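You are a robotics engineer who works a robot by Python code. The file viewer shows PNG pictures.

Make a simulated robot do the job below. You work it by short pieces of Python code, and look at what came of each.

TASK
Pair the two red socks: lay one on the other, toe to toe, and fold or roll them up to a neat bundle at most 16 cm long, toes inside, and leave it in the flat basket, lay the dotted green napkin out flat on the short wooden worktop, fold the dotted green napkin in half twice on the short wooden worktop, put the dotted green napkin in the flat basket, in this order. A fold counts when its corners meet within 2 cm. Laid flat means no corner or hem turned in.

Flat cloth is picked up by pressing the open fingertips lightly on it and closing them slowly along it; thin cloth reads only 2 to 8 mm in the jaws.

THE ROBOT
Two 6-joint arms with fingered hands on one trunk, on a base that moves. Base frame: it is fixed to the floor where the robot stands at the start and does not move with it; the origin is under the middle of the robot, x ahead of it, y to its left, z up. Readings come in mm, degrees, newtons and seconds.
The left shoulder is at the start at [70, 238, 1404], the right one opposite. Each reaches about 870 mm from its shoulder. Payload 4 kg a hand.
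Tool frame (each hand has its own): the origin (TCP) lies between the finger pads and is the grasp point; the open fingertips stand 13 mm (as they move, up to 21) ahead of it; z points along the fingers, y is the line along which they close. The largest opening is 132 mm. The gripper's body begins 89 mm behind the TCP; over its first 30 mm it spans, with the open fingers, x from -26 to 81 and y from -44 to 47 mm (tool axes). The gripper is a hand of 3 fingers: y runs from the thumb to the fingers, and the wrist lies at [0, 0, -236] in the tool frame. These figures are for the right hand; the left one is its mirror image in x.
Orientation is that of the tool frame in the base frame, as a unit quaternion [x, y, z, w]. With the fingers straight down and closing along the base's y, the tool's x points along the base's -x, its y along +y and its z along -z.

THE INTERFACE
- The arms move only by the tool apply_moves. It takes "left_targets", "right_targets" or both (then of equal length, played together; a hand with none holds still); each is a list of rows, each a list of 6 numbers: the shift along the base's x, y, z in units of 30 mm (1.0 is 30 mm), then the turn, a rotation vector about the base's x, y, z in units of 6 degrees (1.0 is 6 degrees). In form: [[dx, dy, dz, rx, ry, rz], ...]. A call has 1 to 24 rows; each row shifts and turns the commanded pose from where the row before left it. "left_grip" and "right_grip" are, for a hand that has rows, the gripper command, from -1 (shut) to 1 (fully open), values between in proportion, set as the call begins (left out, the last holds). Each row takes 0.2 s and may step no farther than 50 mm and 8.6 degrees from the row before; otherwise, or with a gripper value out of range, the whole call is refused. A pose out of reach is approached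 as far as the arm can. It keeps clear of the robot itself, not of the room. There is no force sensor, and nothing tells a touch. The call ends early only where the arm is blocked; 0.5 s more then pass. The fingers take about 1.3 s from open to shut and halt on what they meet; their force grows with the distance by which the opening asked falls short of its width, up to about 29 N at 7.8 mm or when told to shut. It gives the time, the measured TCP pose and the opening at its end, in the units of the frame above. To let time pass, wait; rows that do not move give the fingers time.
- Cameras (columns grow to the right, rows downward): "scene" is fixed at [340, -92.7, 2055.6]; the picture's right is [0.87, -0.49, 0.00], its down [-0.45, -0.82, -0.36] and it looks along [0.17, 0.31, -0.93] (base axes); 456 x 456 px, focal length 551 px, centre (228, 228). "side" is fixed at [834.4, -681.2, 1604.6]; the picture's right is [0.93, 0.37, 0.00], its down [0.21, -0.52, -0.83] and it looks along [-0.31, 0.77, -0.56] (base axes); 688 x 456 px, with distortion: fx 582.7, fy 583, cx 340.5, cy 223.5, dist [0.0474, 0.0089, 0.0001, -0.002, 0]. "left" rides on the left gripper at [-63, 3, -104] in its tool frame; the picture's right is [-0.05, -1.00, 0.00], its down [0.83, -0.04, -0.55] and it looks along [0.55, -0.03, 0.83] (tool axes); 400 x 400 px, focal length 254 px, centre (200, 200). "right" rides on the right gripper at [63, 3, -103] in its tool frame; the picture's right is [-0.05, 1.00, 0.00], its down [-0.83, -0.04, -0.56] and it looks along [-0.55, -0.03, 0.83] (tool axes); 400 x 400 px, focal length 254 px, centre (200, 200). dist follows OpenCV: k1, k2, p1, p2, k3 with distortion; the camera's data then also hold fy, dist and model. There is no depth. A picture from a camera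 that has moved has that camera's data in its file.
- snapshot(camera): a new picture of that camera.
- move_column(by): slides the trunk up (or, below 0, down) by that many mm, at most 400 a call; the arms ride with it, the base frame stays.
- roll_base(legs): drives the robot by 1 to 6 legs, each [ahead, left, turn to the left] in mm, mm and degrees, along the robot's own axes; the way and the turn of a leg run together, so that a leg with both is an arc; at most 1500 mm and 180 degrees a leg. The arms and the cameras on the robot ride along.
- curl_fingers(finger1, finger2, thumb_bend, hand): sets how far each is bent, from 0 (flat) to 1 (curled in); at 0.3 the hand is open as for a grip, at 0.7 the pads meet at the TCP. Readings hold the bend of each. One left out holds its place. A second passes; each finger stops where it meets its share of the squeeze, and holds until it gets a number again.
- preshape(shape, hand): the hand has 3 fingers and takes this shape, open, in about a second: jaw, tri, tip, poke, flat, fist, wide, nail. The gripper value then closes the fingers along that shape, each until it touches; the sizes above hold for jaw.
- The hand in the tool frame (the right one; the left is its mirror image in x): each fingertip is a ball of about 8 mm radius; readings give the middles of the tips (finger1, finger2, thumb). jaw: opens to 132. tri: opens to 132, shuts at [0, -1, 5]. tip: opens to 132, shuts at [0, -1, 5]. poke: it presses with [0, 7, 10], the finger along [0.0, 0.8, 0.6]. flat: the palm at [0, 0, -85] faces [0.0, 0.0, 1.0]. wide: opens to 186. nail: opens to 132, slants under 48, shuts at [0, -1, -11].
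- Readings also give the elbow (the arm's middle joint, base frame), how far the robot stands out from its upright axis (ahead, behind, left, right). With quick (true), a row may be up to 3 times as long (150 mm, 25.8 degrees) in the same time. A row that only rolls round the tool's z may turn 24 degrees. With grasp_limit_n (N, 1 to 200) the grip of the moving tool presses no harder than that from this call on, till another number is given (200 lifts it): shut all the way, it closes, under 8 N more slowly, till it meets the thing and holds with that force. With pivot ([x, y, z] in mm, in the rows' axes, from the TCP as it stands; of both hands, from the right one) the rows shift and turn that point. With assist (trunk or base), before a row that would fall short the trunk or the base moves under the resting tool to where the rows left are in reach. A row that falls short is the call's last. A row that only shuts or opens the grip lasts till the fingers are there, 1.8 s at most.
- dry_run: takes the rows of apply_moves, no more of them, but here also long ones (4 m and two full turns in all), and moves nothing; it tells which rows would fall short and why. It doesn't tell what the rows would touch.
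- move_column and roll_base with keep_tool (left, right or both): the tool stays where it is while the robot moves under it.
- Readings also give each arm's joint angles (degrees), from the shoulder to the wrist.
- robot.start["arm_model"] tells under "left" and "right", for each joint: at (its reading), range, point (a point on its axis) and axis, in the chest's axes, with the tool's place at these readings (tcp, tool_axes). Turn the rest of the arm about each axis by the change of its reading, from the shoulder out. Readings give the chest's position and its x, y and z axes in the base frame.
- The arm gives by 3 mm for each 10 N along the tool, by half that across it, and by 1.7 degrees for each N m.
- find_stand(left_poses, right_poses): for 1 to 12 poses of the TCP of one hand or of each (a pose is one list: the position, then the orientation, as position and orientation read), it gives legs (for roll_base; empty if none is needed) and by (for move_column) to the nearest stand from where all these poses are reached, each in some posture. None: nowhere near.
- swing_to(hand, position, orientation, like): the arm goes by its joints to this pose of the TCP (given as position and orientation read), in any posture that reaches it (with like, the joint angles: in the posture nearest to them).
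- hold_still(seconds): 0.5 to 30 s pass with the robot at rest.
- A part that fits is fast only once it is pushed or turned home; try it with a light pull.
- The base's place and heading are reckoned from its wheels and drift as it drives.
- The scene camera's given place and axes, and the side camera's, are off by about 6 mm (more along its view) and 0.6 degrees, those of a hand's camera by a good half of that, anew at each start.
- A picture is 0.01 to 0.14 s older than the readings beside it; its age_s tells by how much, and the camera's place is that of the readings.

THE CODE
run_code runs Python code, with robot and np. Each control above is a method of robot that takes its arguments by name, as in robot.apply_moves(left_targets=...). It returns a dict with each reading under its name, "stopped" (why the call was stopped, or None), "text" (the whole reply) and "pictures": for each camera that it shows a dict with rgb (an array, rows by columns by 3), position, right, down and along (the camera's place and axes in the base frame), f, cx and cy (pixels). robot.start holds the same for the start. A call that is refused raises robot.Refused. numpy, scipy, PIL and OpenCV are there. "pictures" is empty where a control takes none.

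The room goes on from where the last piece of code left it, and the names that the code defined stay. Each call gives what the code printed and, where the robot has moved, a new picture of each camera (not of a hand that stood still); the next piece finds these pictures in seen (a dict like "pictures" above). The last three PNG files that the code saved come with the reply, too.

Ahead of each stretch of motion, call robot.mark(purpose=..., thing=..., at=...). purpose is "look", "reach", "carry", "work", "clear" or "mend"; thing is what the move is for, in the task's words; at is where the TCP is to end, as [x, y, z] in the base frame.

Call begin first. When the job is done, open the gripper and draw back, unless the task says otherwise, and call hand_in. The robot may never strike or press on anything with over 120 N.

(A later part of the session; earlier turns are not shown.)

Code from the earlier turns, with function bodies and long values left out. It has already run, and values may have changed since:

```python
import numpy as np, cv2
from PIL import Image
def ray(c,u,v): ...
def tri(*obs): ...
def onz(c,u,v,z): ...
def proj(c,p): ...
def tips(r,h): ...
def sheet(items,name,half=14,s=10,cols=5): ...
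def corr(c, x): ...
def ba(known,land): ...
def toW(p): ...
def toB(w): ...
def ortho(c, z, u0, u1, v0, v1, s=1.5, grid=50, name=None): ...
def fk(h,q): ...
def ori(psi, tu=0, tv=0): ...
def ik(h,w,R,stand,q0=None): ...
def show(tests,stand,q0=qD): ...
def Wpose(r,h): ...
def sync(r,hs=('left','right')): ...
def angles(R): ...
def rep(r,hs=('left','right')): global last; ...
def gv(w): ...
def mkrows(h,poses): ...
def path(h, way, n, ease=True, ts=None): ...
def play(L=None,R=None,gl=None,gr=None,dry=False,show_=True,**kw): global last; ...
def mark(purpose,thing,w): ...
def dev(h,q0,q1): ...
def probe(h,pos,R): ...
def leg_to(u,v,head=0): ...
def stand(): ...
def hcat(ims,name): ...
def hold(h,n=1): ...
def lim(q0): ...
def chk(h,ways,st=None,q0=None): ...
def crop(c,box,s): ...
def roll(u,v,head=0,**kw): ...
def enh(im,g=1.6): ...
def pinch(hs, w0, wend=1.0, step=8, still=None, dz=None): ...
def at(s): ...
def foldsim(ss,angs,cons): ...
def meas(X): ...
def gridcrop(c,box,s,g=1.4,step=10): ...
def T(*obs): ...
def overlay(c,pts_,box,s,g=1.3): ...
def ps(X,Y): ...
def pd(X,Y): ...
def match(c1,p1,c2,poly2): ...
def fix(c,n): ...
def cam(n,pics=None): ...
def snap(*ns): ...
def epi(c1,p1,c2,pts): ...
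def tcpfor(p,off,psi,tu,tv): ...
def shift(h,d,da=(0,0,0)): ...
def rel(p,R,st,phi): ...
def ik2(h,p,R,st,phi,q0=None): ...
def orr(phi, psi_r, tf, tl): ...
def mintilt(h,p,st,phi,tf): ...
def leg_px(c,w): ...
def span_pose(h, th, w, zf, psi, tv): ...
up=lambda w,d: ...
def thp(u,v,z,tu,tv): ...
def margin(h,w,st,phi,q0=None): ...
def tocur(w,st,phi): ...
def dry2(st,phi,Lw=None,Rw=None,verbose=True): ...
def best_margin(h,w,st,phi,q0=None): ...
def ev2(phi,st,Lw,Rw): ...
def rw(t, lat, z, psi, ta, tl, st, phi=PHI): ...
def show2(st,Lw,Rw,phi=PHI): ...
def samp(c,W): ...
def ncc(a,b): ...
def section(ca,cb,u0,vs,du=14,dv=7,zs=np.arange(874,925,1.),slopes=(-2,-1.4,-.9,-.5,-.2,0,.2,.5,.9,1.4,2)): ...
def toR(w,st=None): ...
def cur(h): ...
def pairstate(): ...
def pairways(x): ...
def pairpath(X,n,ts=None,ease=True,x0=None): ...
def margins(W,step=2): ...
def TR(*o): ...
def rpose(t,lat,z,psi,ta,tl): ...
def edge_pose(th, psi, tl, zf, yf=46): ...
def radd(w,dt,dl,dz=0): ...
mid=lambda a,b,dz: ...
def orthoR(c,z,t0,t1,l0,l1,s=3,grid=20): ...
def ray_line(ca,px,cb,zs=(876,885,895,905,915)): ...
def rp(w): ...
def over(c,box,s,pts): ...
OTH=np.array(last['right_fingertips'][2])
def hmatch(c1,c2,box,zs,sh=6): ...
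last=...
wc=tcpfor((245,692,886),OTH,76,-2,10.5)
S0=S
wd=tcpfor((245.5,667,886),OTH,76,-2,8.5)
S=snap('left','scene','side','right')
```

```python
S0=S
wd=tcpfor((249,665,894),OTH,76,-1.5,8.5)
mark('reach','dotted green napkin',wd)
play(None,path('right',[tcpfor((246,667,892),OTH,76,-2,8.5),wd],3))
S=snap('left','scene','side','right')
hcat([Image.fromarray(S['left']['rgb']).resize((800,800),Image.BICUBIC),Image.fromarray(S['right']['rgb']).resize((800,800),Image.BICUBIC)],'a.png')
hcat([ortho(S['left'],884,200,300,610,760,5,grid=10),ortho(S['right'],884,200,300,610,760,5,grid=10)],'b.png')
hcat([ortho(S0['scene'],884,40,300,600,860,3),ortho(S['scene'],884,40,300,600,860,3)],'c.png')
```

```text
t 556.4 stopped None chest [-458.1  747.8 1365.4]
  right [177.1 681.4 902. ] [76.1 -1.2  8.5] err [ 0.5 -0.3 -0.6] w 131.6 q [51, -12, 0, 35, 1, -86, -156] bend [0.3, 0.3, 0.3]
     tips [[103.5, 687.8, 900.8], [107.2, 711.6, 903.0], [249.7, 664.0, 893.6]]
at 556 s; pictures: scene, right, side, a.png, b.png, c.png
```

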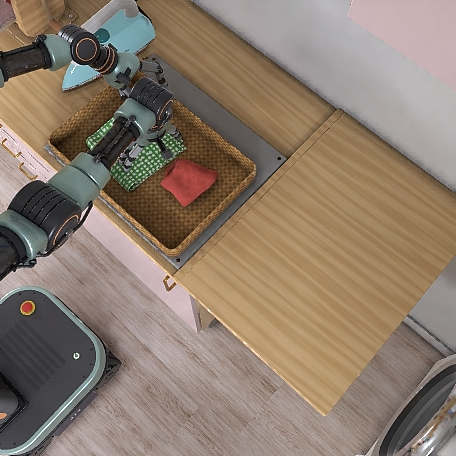

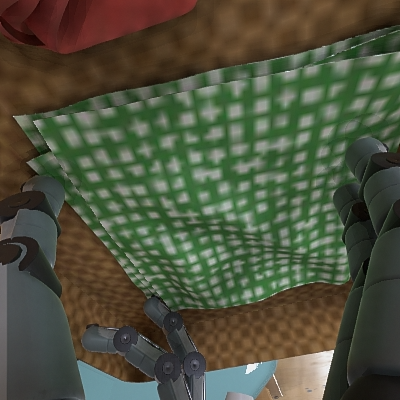

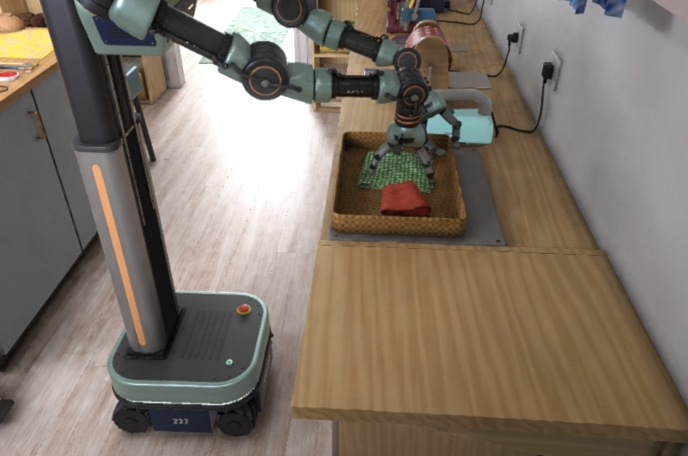

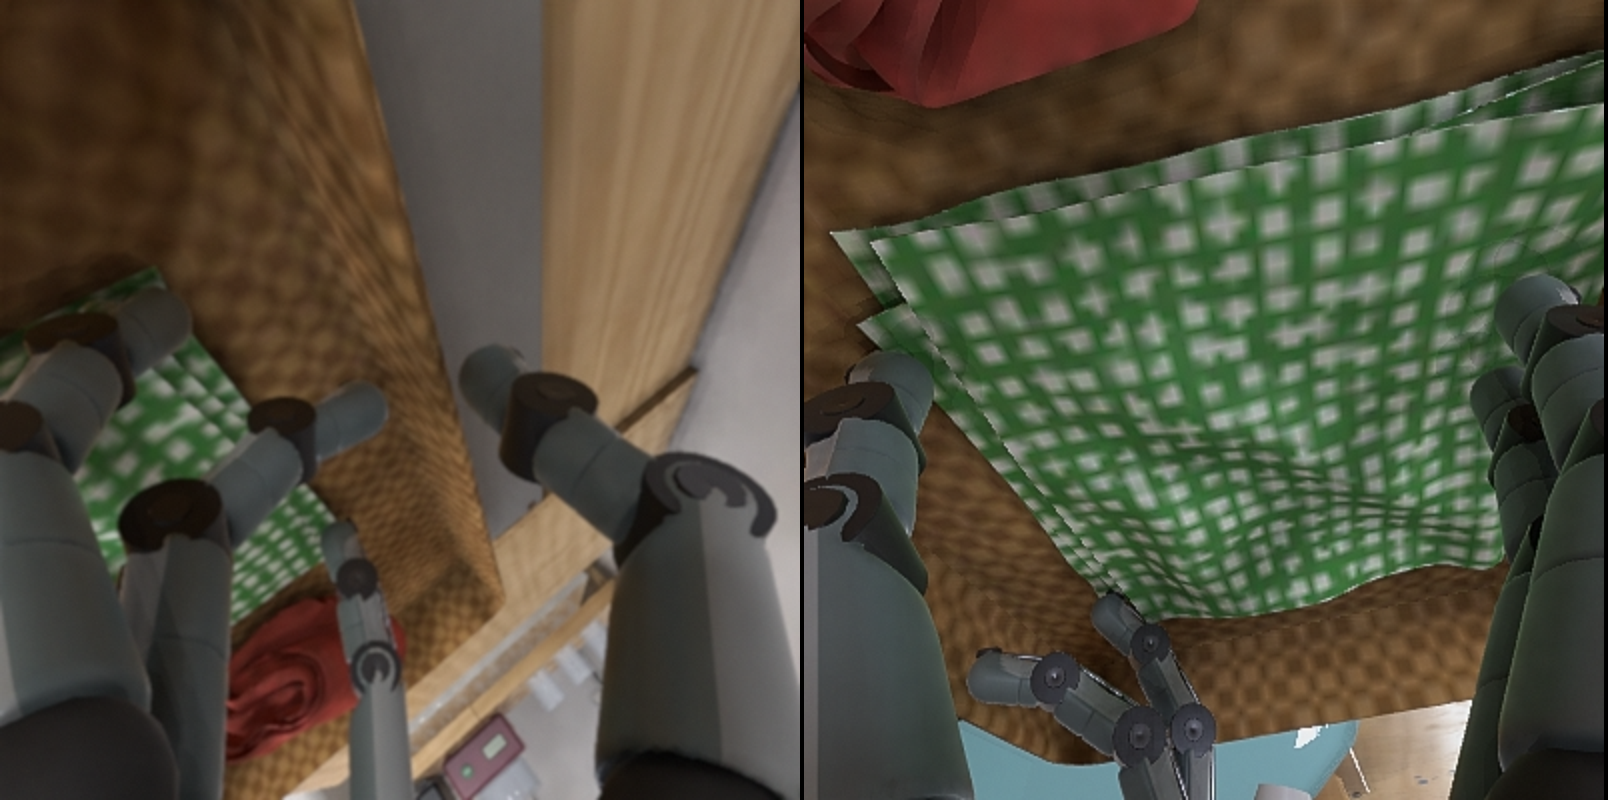

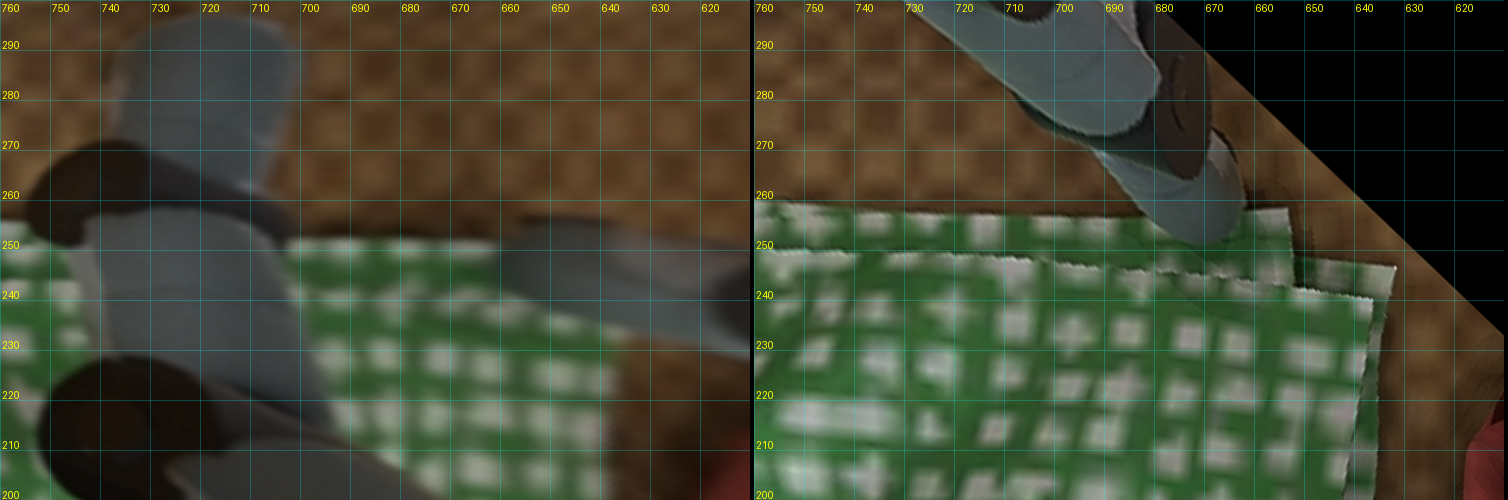

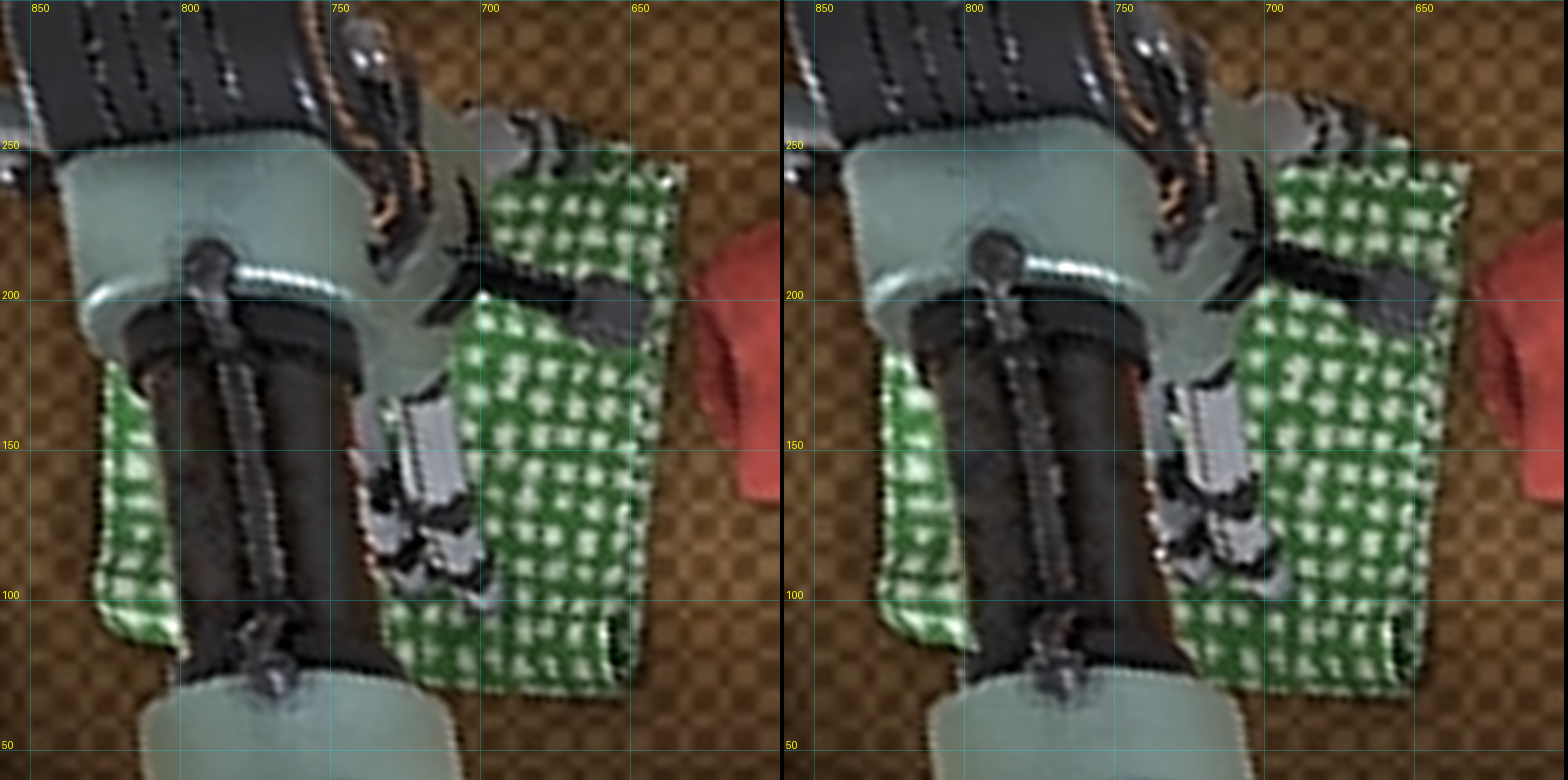

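```python
S0=S
wc=tcpfor((248.3,665,885.2),OTH,76,-1.8,8.5)
wd=tcpfor((245.3,650,885.2),OTH,76,-2,7.5)
mark('work','dotted green napkin',wd)
play(None,path('right',[wc],3));print(last['right_fingertips'])
play(None,path('right',[wd],5))
S=snap('left','scene','side','right')
hcat([Image.fromarray(S['left']['rgb']).resize((800,800),Image.BICUBIC),Image.fromarray(S['right']['rgb']).resize((800,800),Image.BICUBIC)],'a.png')
hcat([ortho(S['left'],886,120,300,610,890,3),ortho(S['right'],884,120,300,610,890,3)],'b.png')
hcat([ortho(S0['scene'],884,40,300,600,860,3),ortho(S['scene'],884,40,300,600,860,3)],'c.png')
```

```text
t 557.4 stopped None chest [-458.6  748.1 1365.5]
  right [177.2 681.7 895.6] [76.1 -1.3  8.5] err [1.3 0.  1.5] w 131.6 q [52, -12, 0, 32, 1, -84, -156] bend [0.3, 0.3, 0.3]
     tips [[103.6, 688.1, 894.5], [107.3, 711.8, 896.6], [249.8, 664.3, 887.1]]
[[11.9, 72.9, 3.7], [-12.1, 75.0, 5.0], [0.3, -75.0, 4.2]]
t 558.9 stopped None chest [-458.4  748.  1365.5]
  right [171.9 667.4 895.7] [76.3 -1.7  7.7] err [-1.   0.6  1.6] w 131.6 q [49, -11, 0, 36, 1, -86, -157] bend [0.3, 0.3, 0.3]
     tips [[98.2, 673.4, 895.0], [101.9, 697.1, 896.8], [245.3, 649.2, 887.0]]
at 559 s; pictures: scene, right, side, a.png, b.png, c.png
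```

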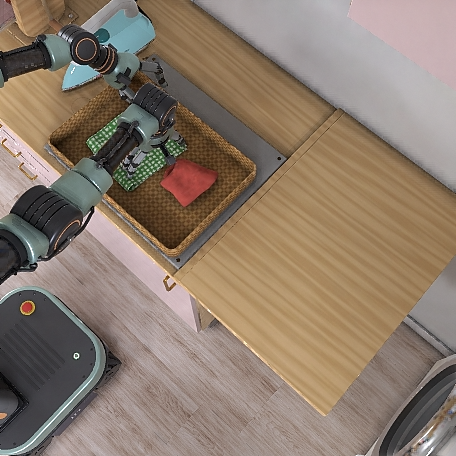

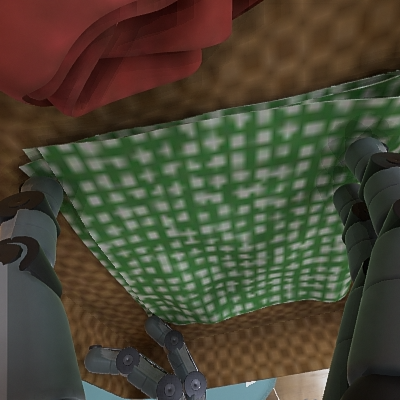

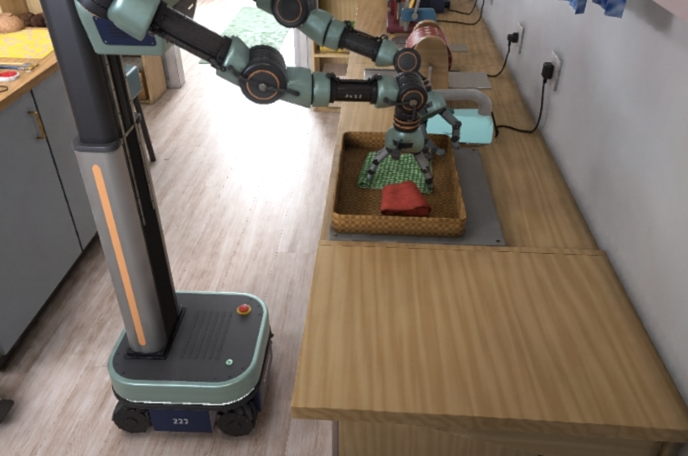

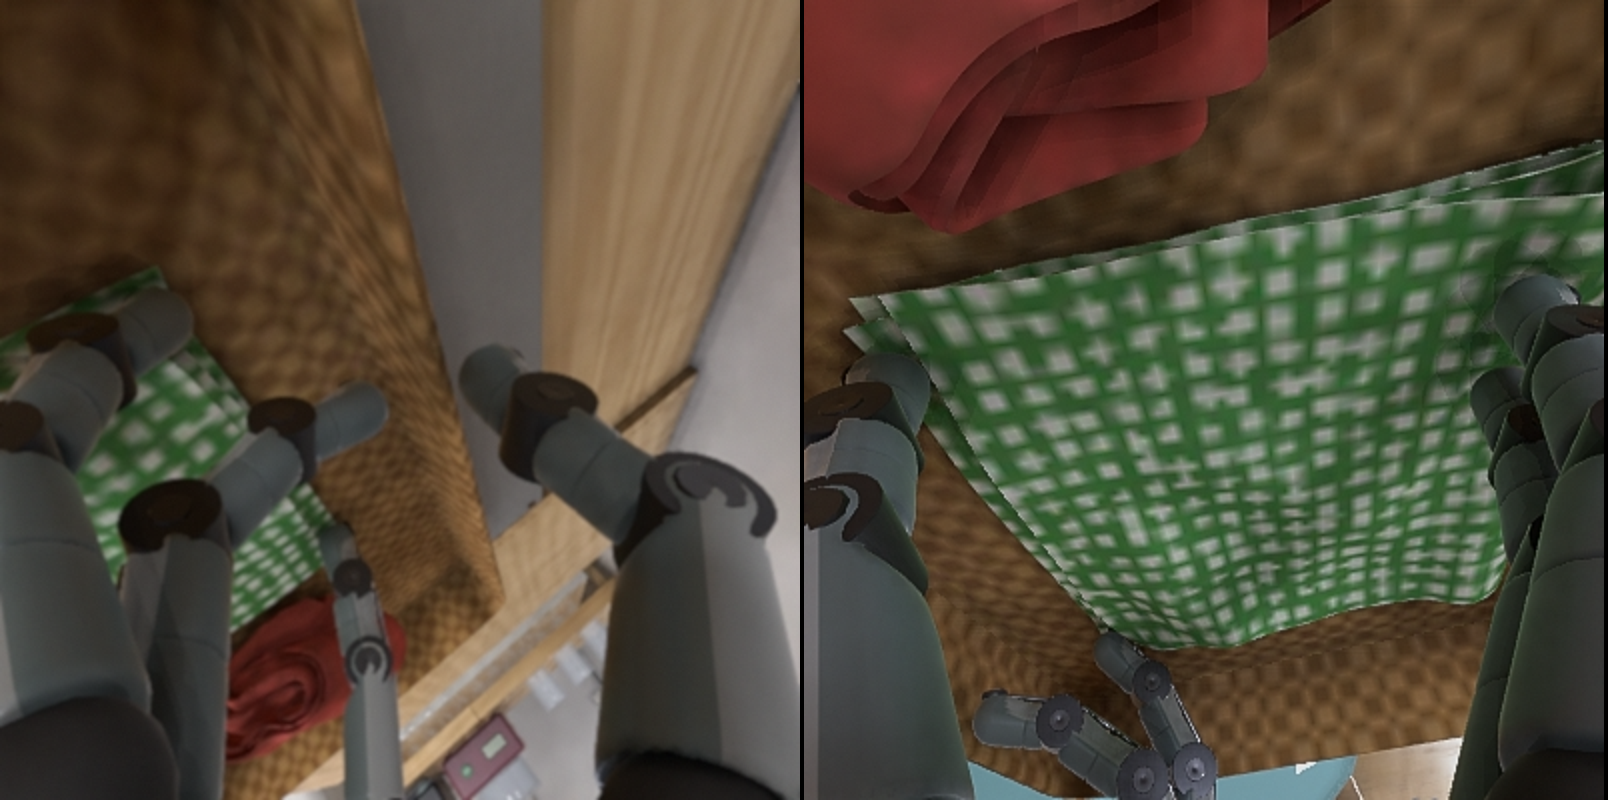

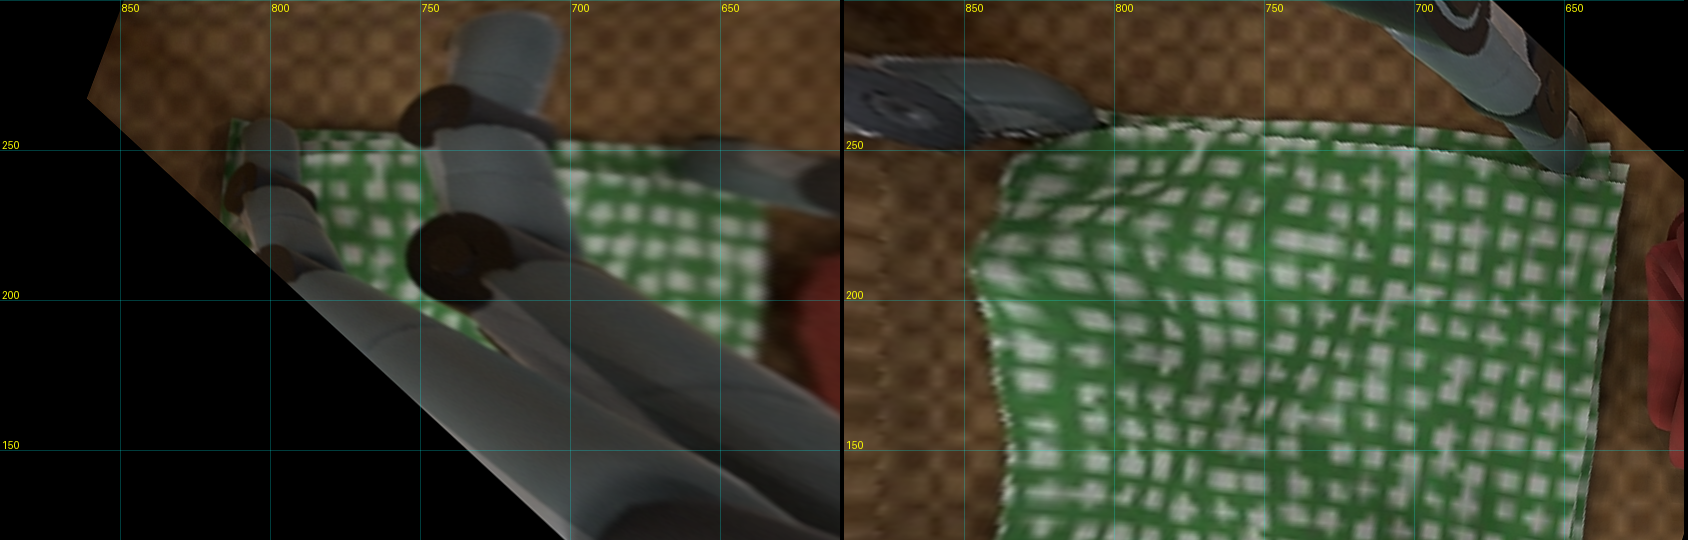

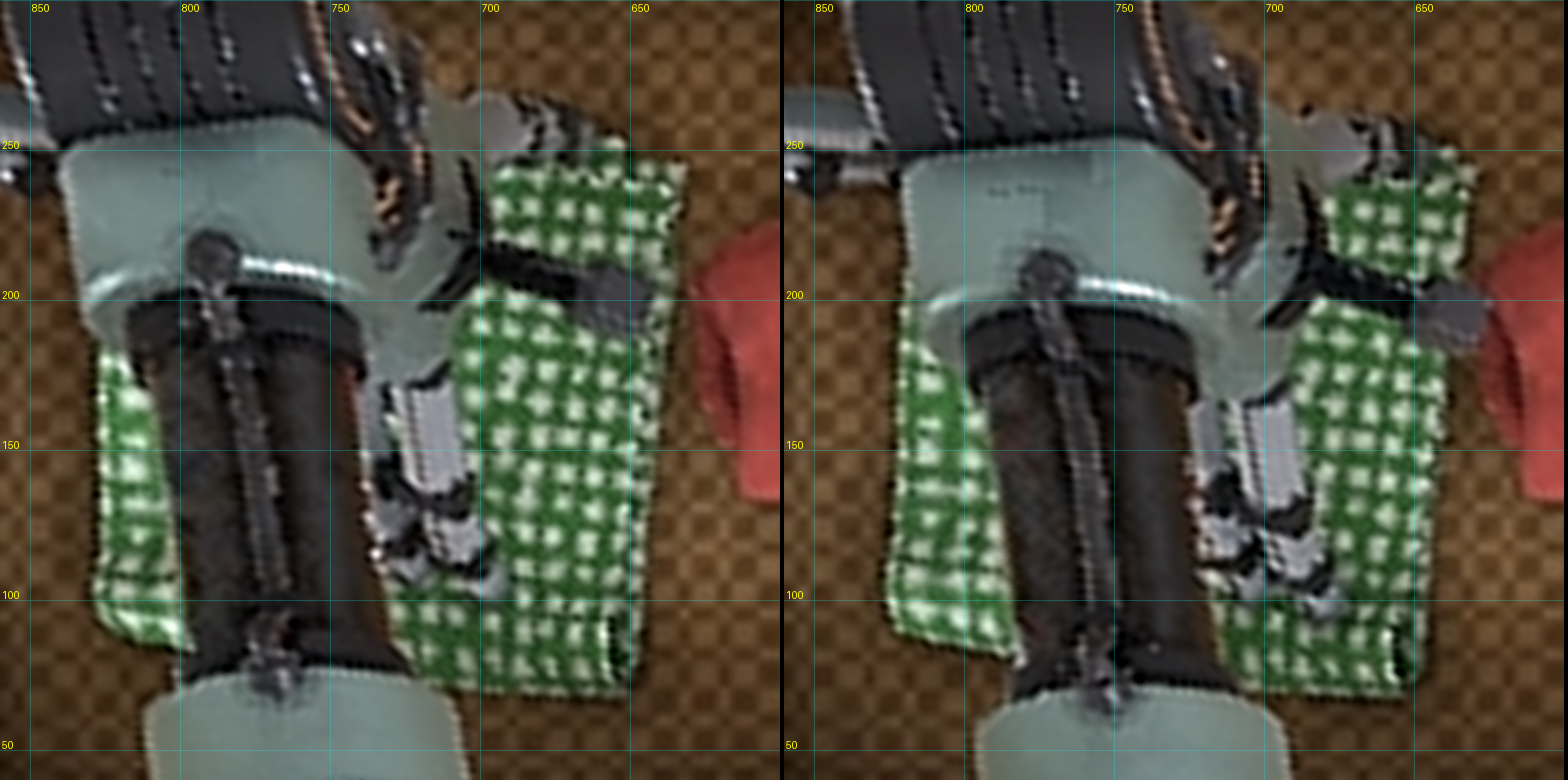

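```python
wl0=cur('left');wr0=cur('right')
wl=(262,800,985,66,21,-19)
wr=(165,672,945,76,0,8)
L=path('left',[(wl0[0]+2,wl0[1],wl0[2]+16)+tuple(wl0[3:]),(284,784,965,67,27,-22),wl],9)
R=hold('right',3)+path('right',[up(wr0,15),wr],6)
mark('clear','dotted green napkin',wl)
t=play(L,R,dry=True)
if 'every row' in t['text']:
    play(L,R)
    S=snap('left','scene','side','right')
    hcat([Image.fromarray(S['left']['rgb']).resize((800,800),Image.BICUBIC),Image.fromarray(S['right']['rgb']).resize((800,800),Image.BICUBIC)],'a.png')
    hcat([ortho(S['left'],888,40,300,610,890,3),ortho(S['right'],885,40,300,610,890,3)],'b.png')
    hcat([gridcrop(S['scene'],(60,70,200,205),6),gridcrop(S['side'],(340,120,450,200),9)],'c.png')
```

```text
every row is in reach
left fingertips at the last pose, as now bent (base frame): [[507.0, 701.0, 954.0], [545.0, 675.0, 978.0], [577.0, 684.0, 993.0]]
right fingertips at the last pose, as now bent (base frame): [[428.0, 520.0, 941.0], [427.0, 543.0, 944.0], [576.0, 541.0, 939.0]]
t 561.6 stopped None chest [-457.5  748.1 1365.4]
  left [260.9 800.7 986.7] [ 66.   20.9 -18.8] err [-1.1  0.7  1.7] w 69.6 q [50, -13, 0, 47, 8, -74, 162] bend [0.38, 0.68, 0.62]
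     tips [[217.2, 829.6, 953.0], [248.8, 791.8, 980.0], [280.9, 792.3, 993.1]]
  right [165.  673.4 945.1] [76.1 -0.3  8.1] err [0.  1.4 0.1] w 131.3 q [44, -12, 0, 54, -1, -98, -156] bend [0.3, 0.3, 0.3]
     tips [[91.4, 679.8, 942.7], [95.1, 703.5, 944.7], [238.6, 656.8, 938.4]]
at 562 s; pictures: scene, right, left, side, a.png, b.png, c.png
```

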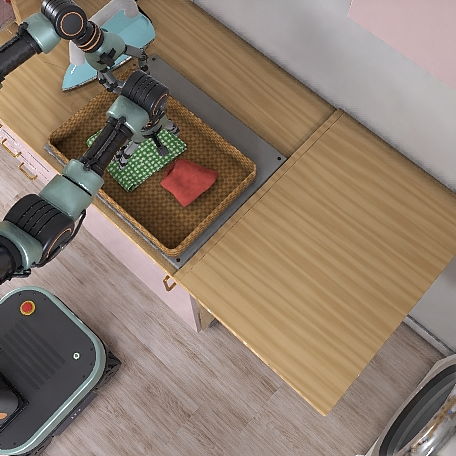

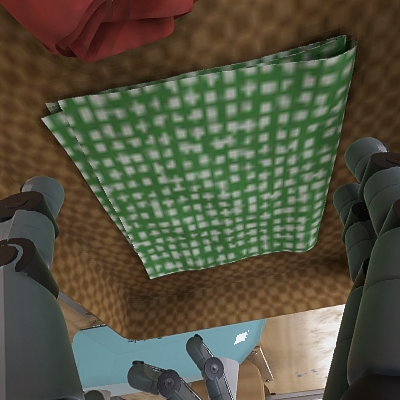

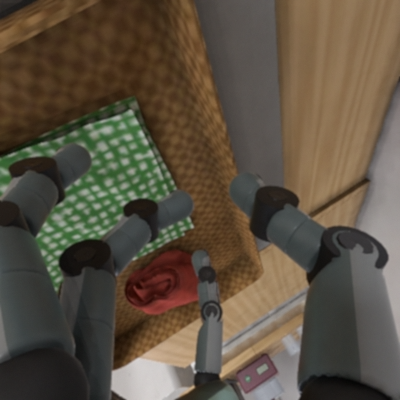

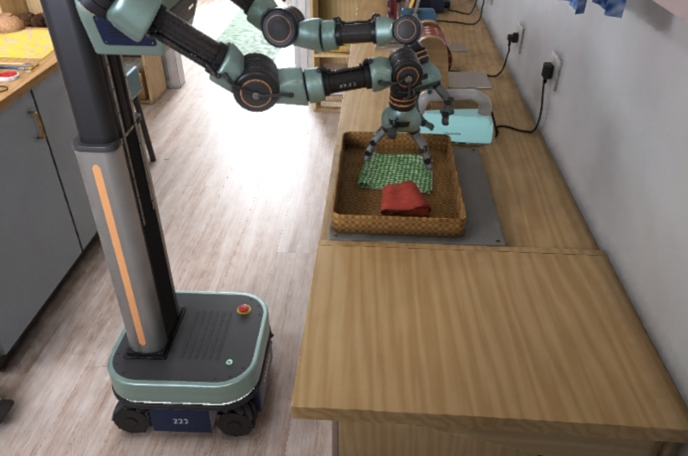

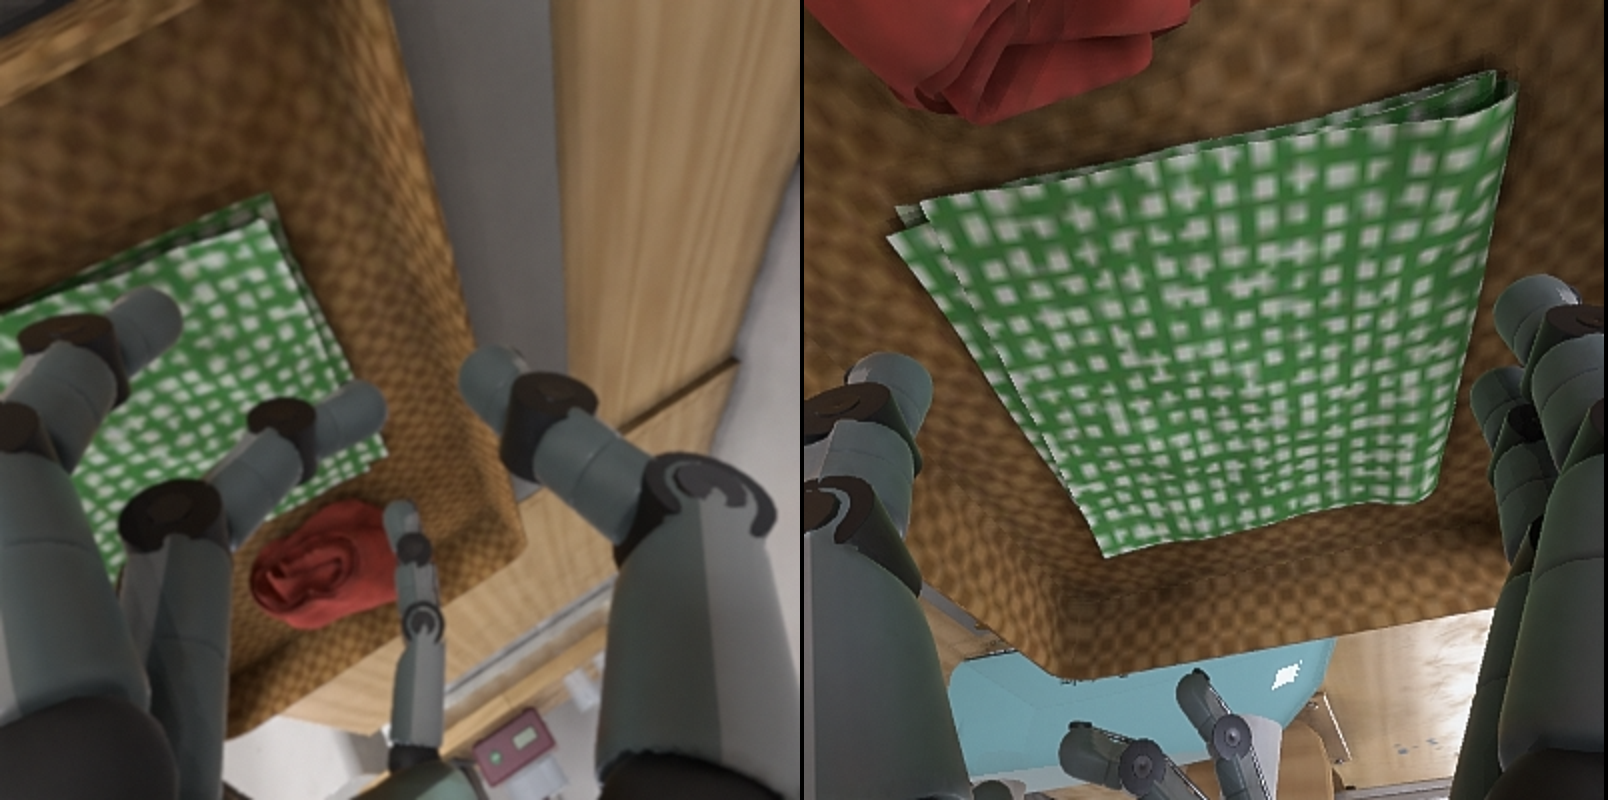

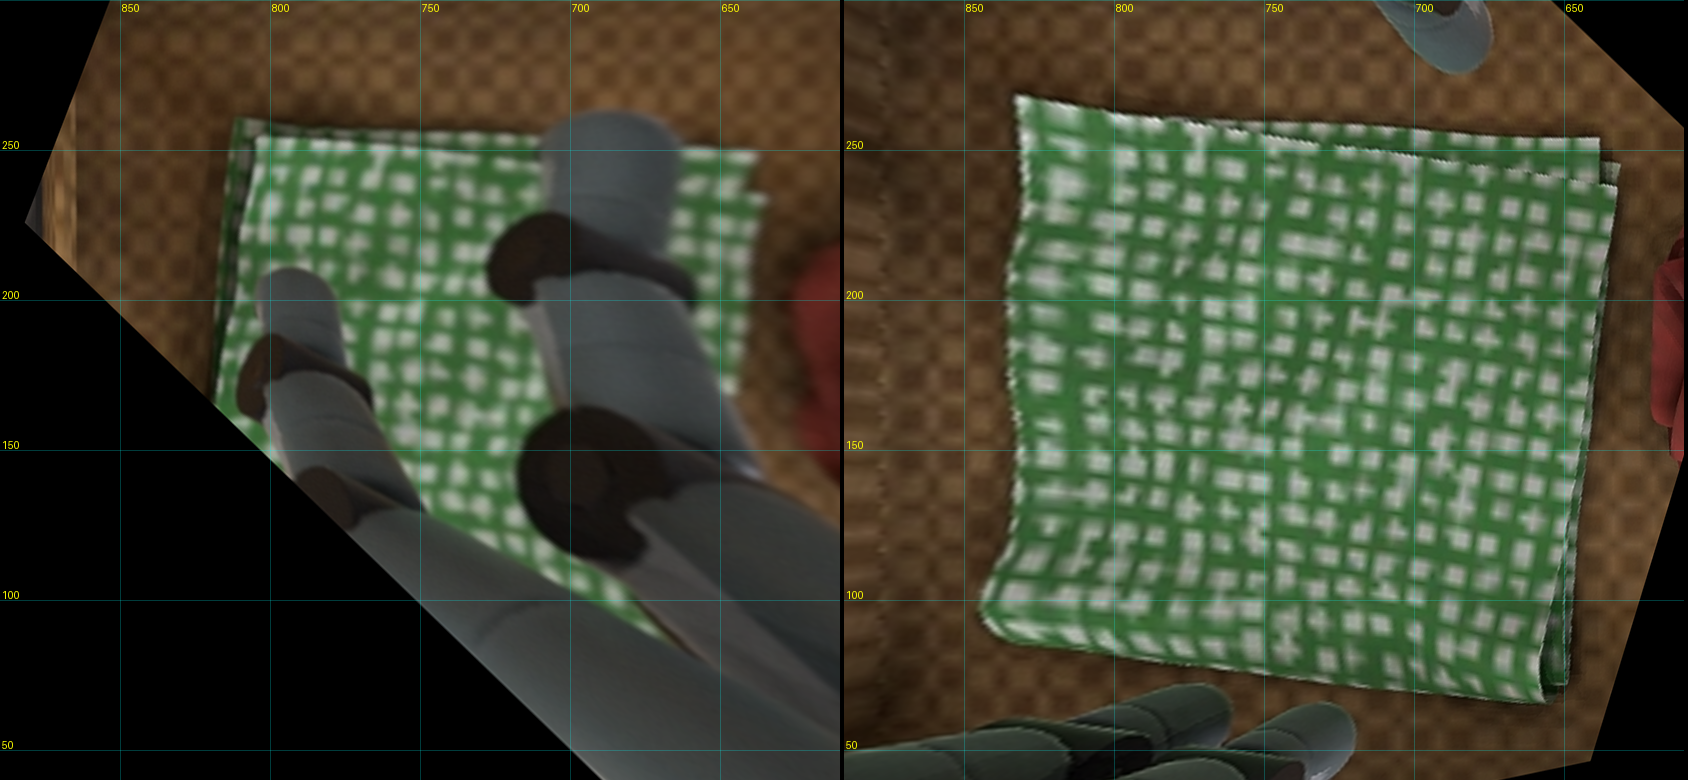

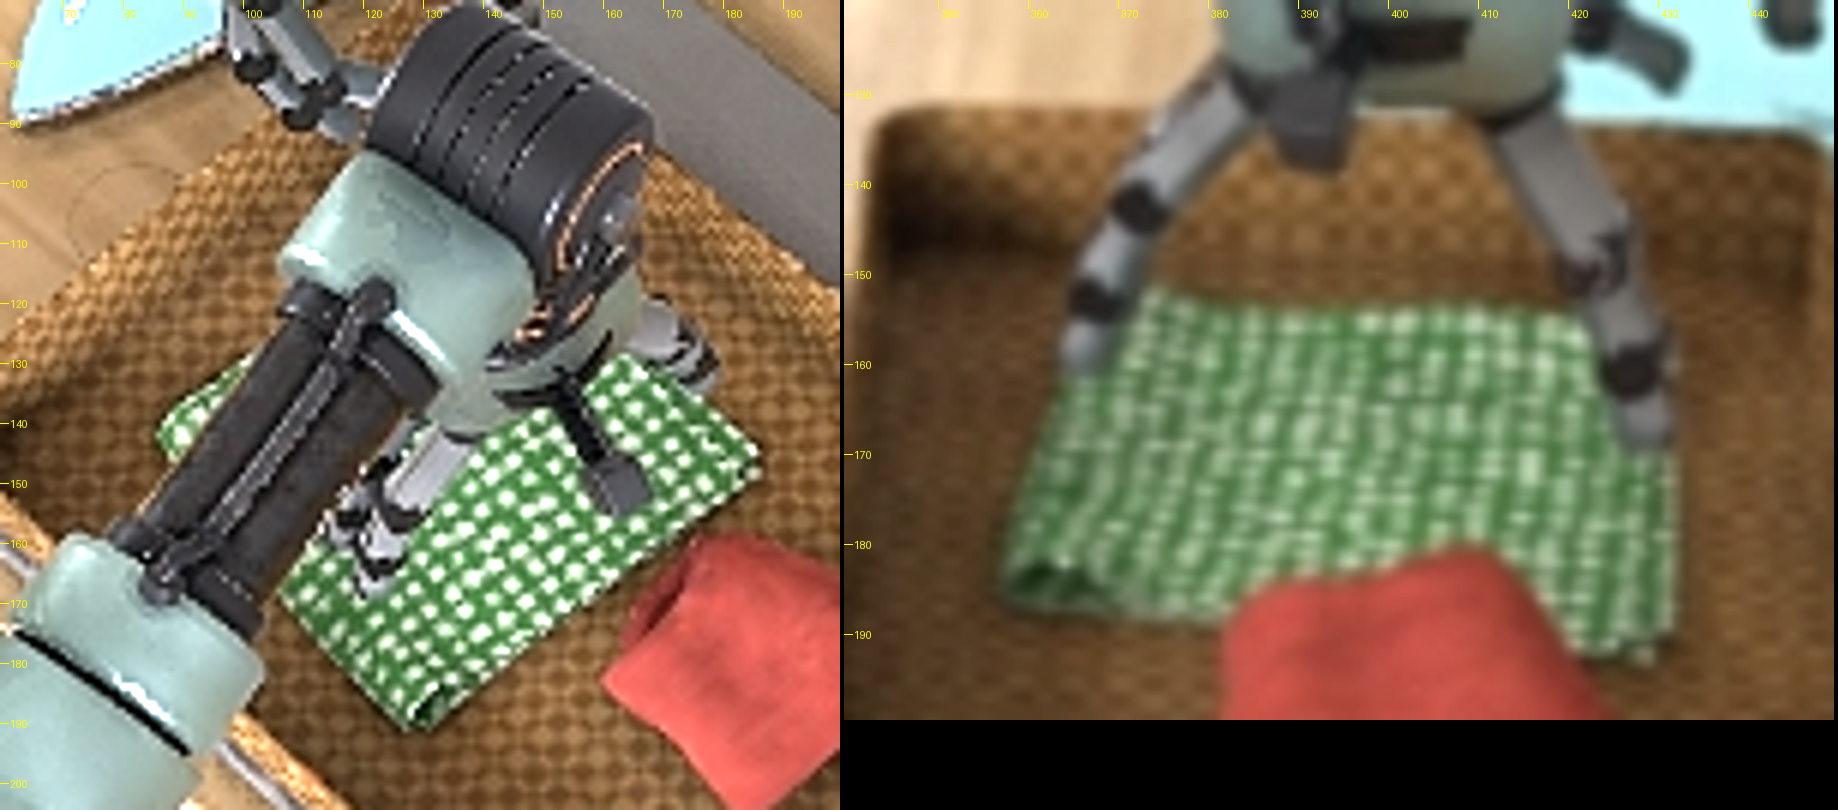

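```python
hcat([gridcrop(S['right'],(30,85,80,140),14),gridcrop(S['left'],(165,205,205,250),16)],'a.png')
hcat([gridcrop(S['left'],(110,85,160,135),14),gridcrop(S['right'],(125,245,175,290),14)],'b.png')
hcat([gridcrop(S['scene'],(172,135,194,158),28),gridcrop(S['side'],(415,180,440,200),28)],'c.png')
```

```text
at 562 s; pictures: a.png, b.png, c.png
```

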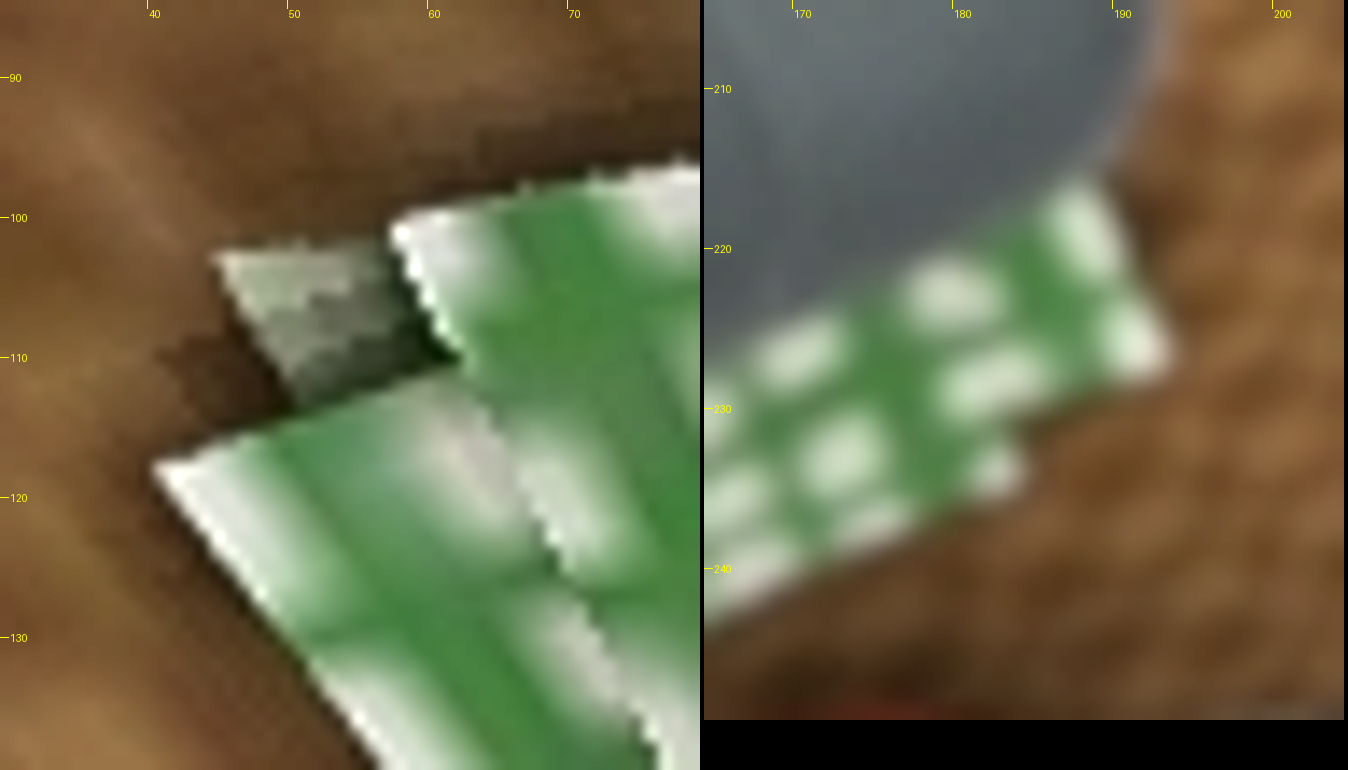

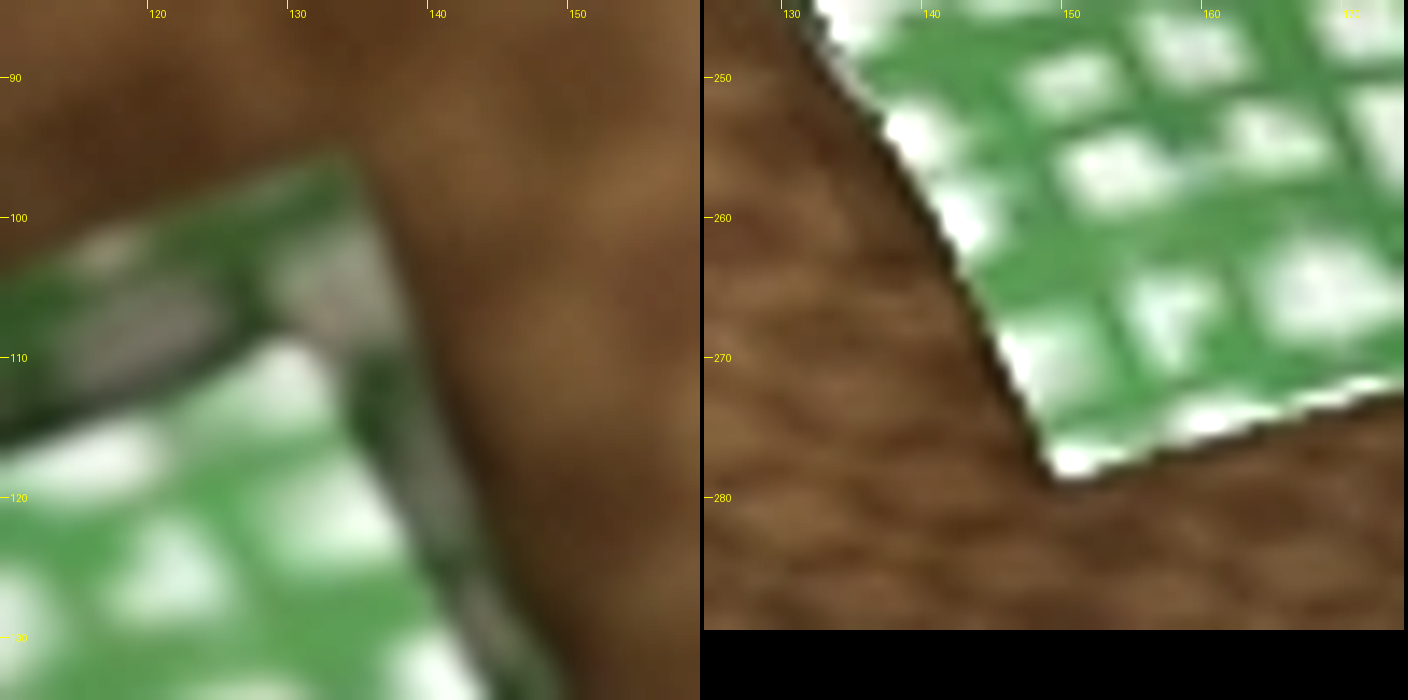

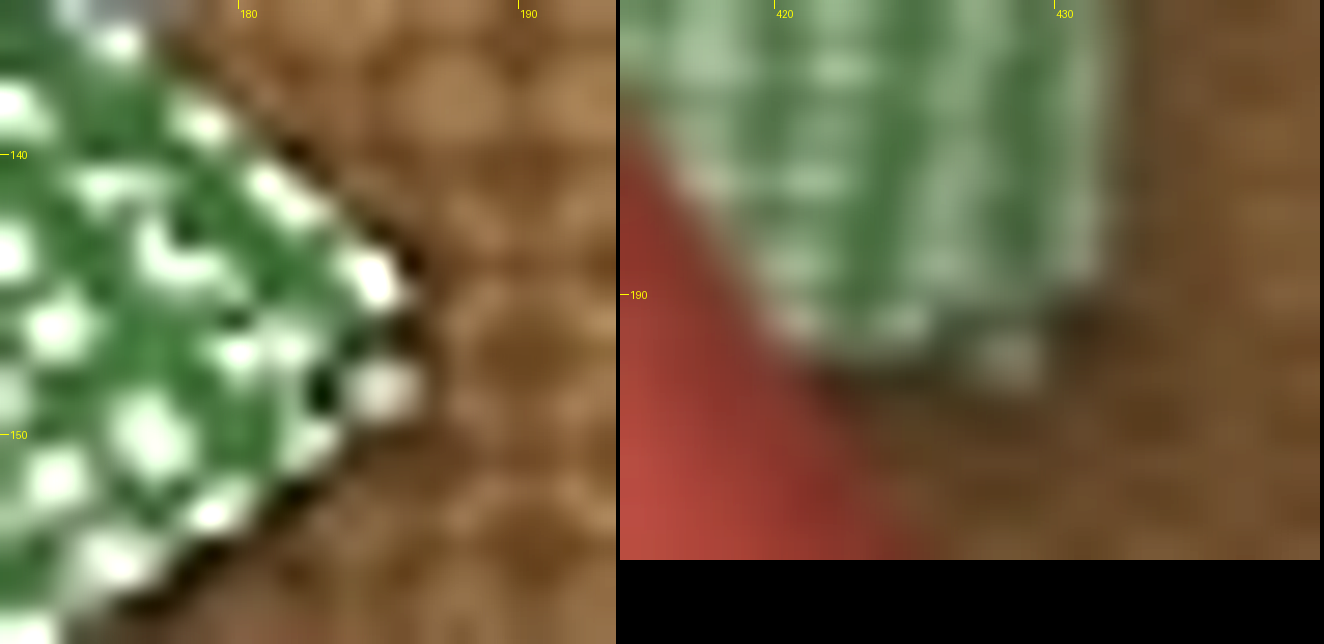

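```python
r_,sd,sc,l_=S['right'],S['side'],S['scene'],S['left']
T1=T((r_,57,100),(l_,185,234.5),(sc,183.8,150),(sd,425.7,191.5));T2=T((r_,40,117.5),(l_,194,227.3),(sc,186.2,145),(sd,431.8,189.8));B2=T((r_,44.5,102.5),(sc,186.6,148.3),(sd,429.5,193.3))
Tt=T((l_,131.5,108.3),(r_,149.5,279));Bt=toW(onz(l_,134.5,95,885))
print(T1,T2,B2,Tt,Bt,sep='\n')
d=lambda a,b:round(float(np.linalg.norm(a-b)),1)
print('T1-T2',d(T1[0],T2[0]),'T1-B',d(T1[0],B2[0]),'T2-B',d(T2[0],B2[0]),'tube',d(Tt[0],Bt))
print('near left',T((r_,312,250),(sc,85.5,141.5)))
```

```text
(array([236.3, 631.2, 885.3]), [1.1, 1.1, 0.6, 1.5])
(array([250.5, 636.3, 887.2]), [1.9, 1.1, 1.0, 1.3])
(array([246.8, 631.9, 879.6]), [1.6, 0.8, 1.3])
(array([255.7, 810. , 900.5]), [1.3, 1.3])
[261.5 810.3 885. ]
T1-T2 15.3 T1-B 12.0 T2-B 9.5 tube 16.5
near left (array([ 91.6, 818.4, 898.5]), [4.9, 4.9])
at 562 s; pictures: none, as the robot has not moved
```

```python
wl=(-20,935,1060,55,12,-4);wr=(-20,575,1060,70,12,2)
L=path('left',[(170,835,1035,62,18,-15),wl],12)
R=path('right',[(120,650,1015,74,5,7),wr],12)
mark('clear','dotted green napkin',wl)
t=play(L,R,dry=True)
if 'every row' in t['text']:
    play(L,R,gl=132,gr=132)
    robot.hold_still(seconds=1.5)
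    S=snap('left','scene','side','right')
    hcat([ortho(S['scene'],886,0,320,440,900,2.0),ortho(S['side'],886,0,320,440,900,2.0)],'a.png')
    hcat([gridcrop(S['scene'],(40,50,270,260),4),gridcrop(S['side'],(325,115,475,245),6)],'b.png')
```

```text
left hand would fall short: row 4, 5, 6, 7, 8, 9, 10, 11, 12 (row 4: the arm would meet the robot's body; short by 6.0 mm and 0.0 degrees; no clear posture reaches the last pose from here; it does with the base -200.0 mm ahead and 0.0 to the left; it does with the tool turned by [-9.0, -29.0, -2.0] degrees about the base axes; with assist the robot looks for a place from which the rows are in reach)
right hand would fall short: row 5, 6, 7, 8, 9, 10, 11, 12 (row 5: the arm would meet the robot's body; short by 22.0 mm and 1.0 degrees; no clear posture reaches the last pose from here; it does with the base 0.0 mm ahead and 200.0 to the left; it does with the tool turned by [29.0, -2.0, 6.0] degrees about the base axes; with assist the robot looks for a place from which the rows are in reach)
left fingertips at the last pose, as now bent (base frame): [[193.0, 760.0, 1044.0], [232.0, 722.0, 1053.0], [267.0, 723.0, 1062.0]]
right fingertips at the last pose, as now bent (base frame): [[283.0, 379.0, 1040.0], [283.0, 403.0, 1042.0], [429.0, 384.0, 1070.0]]
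at 562 s; pictures: scene, side
```

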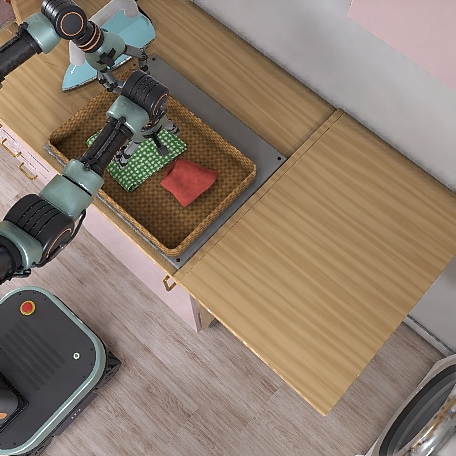

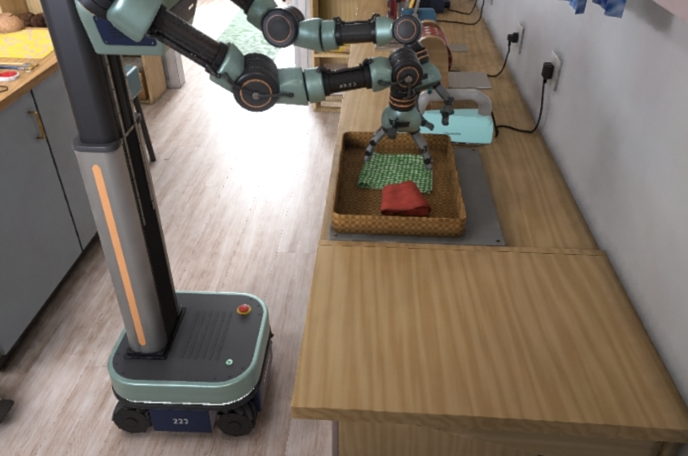

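```python
for wl,wr in [((215,880,1075,62,20,-12),(175,600,1050,74,14,4)),((235,870,1070,62,22,-14),(190,610,1040,74,16,5)),((250,850,1060,64,24,-16),(200,620,1030,74,16,6))]:
    L=path('left',[wl],8);R=path('right',[up(cur('right'),25)[:1]+(668,975,76,3,7.5),wr],8)
    t=play(L,R,dry=True)
    if 'every row' in t['text']: break
if 'every row' in t['text']:
    mark('clear','dotted green napkin',wl)
    play(L,R,gl=132,gr=132)
    s,ph=stand()
    mark('clear','flat basket',(wl[0]-125,)+wl[1:])
    r=robot.roll_base(legs=[[-125,0,0]]);sync(r);rep(r);last=r
    S=snap('left','scene','side','right')
    hcat([ortho(S['scene'],886,0,320,440,900,2.0),ortho(S['side'],886,0,320,440,900,2.0)],'a.png')
    hcat([gridcrop(S['scene'],(40,50,270,260),4),gridcrop(S['side'],(325,115,475,245),6)],'b.png')
```

```text
every row is in reach
left fingertips at the last pose, as now bent (base frame): [[435.0, 770.0, 1047.0], [475.0, 738.0, 1067.0], [508.0, 745.0, 1081.0]]
right fingertips at the last pose, as now bent (base frame): [[462.0, 458.0, 1028.0], [461.0, 482.0, 1031.0], [607.0, 471.0, 1062.0]]
t 564.4 stopped None chest [-457.7  748.  1365.4]
  left [ 214.1  881.  1075.2] [ 62.3  20.1 -12.1] err [-0.9  1.   0.2] w 131.3 q [44, -10, 0, 77, 4, -100, 158] bend [0.3, 0.3, 0.29]
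     tips [[160.9, 921.6, 1040.5], [150.0, 900.3, 1042.0], [277.7, 848.0, 1101.1]]
  right [ 176.4  598.8 1049.9] [74.  14.   4.3] err [ 1.4 -1.2 -0.1] w 131.3 q [39, -9, 0, 84, -4, -108, -160] bend [0.3, 0.3, 0.3]
     tips [[106.1, 608.3, 1029.2], [110.6, 632.0, 1030.8], [248.3, 578.4, 1062.3]]
t 566.3 stopped None chest [-584.   745.6 1365. ]
  left [  91.   873.3 1075.9] [ 61.4  19.6 -12.2] err [0. 0. 0.] w 131.3 q [44, -10, 0, 76, 3, -100, 157] bend [0.3, 0.3, 0.29]
     tips [[38.3, 914.9, 1041.6], [27.0, 893.7, 1043.1], [154.2, 839.2, 1101.4]]
  right [  50.2  593.2 1047.8] [73.7 14.1  4.3] err [0. 0. 0.] w 131.3 q [39, -9, 0, 83, -4, -108, -160] bend [0.3, 0.3, 0.3]
     tips [[-20.1, 603.1, 1027.0], [-15.4, 626.7, 1028.6], [121.9, 572.4, 1060.3]]
at 566 s; pictures: scene, right, left, side, a.png, b.png
```

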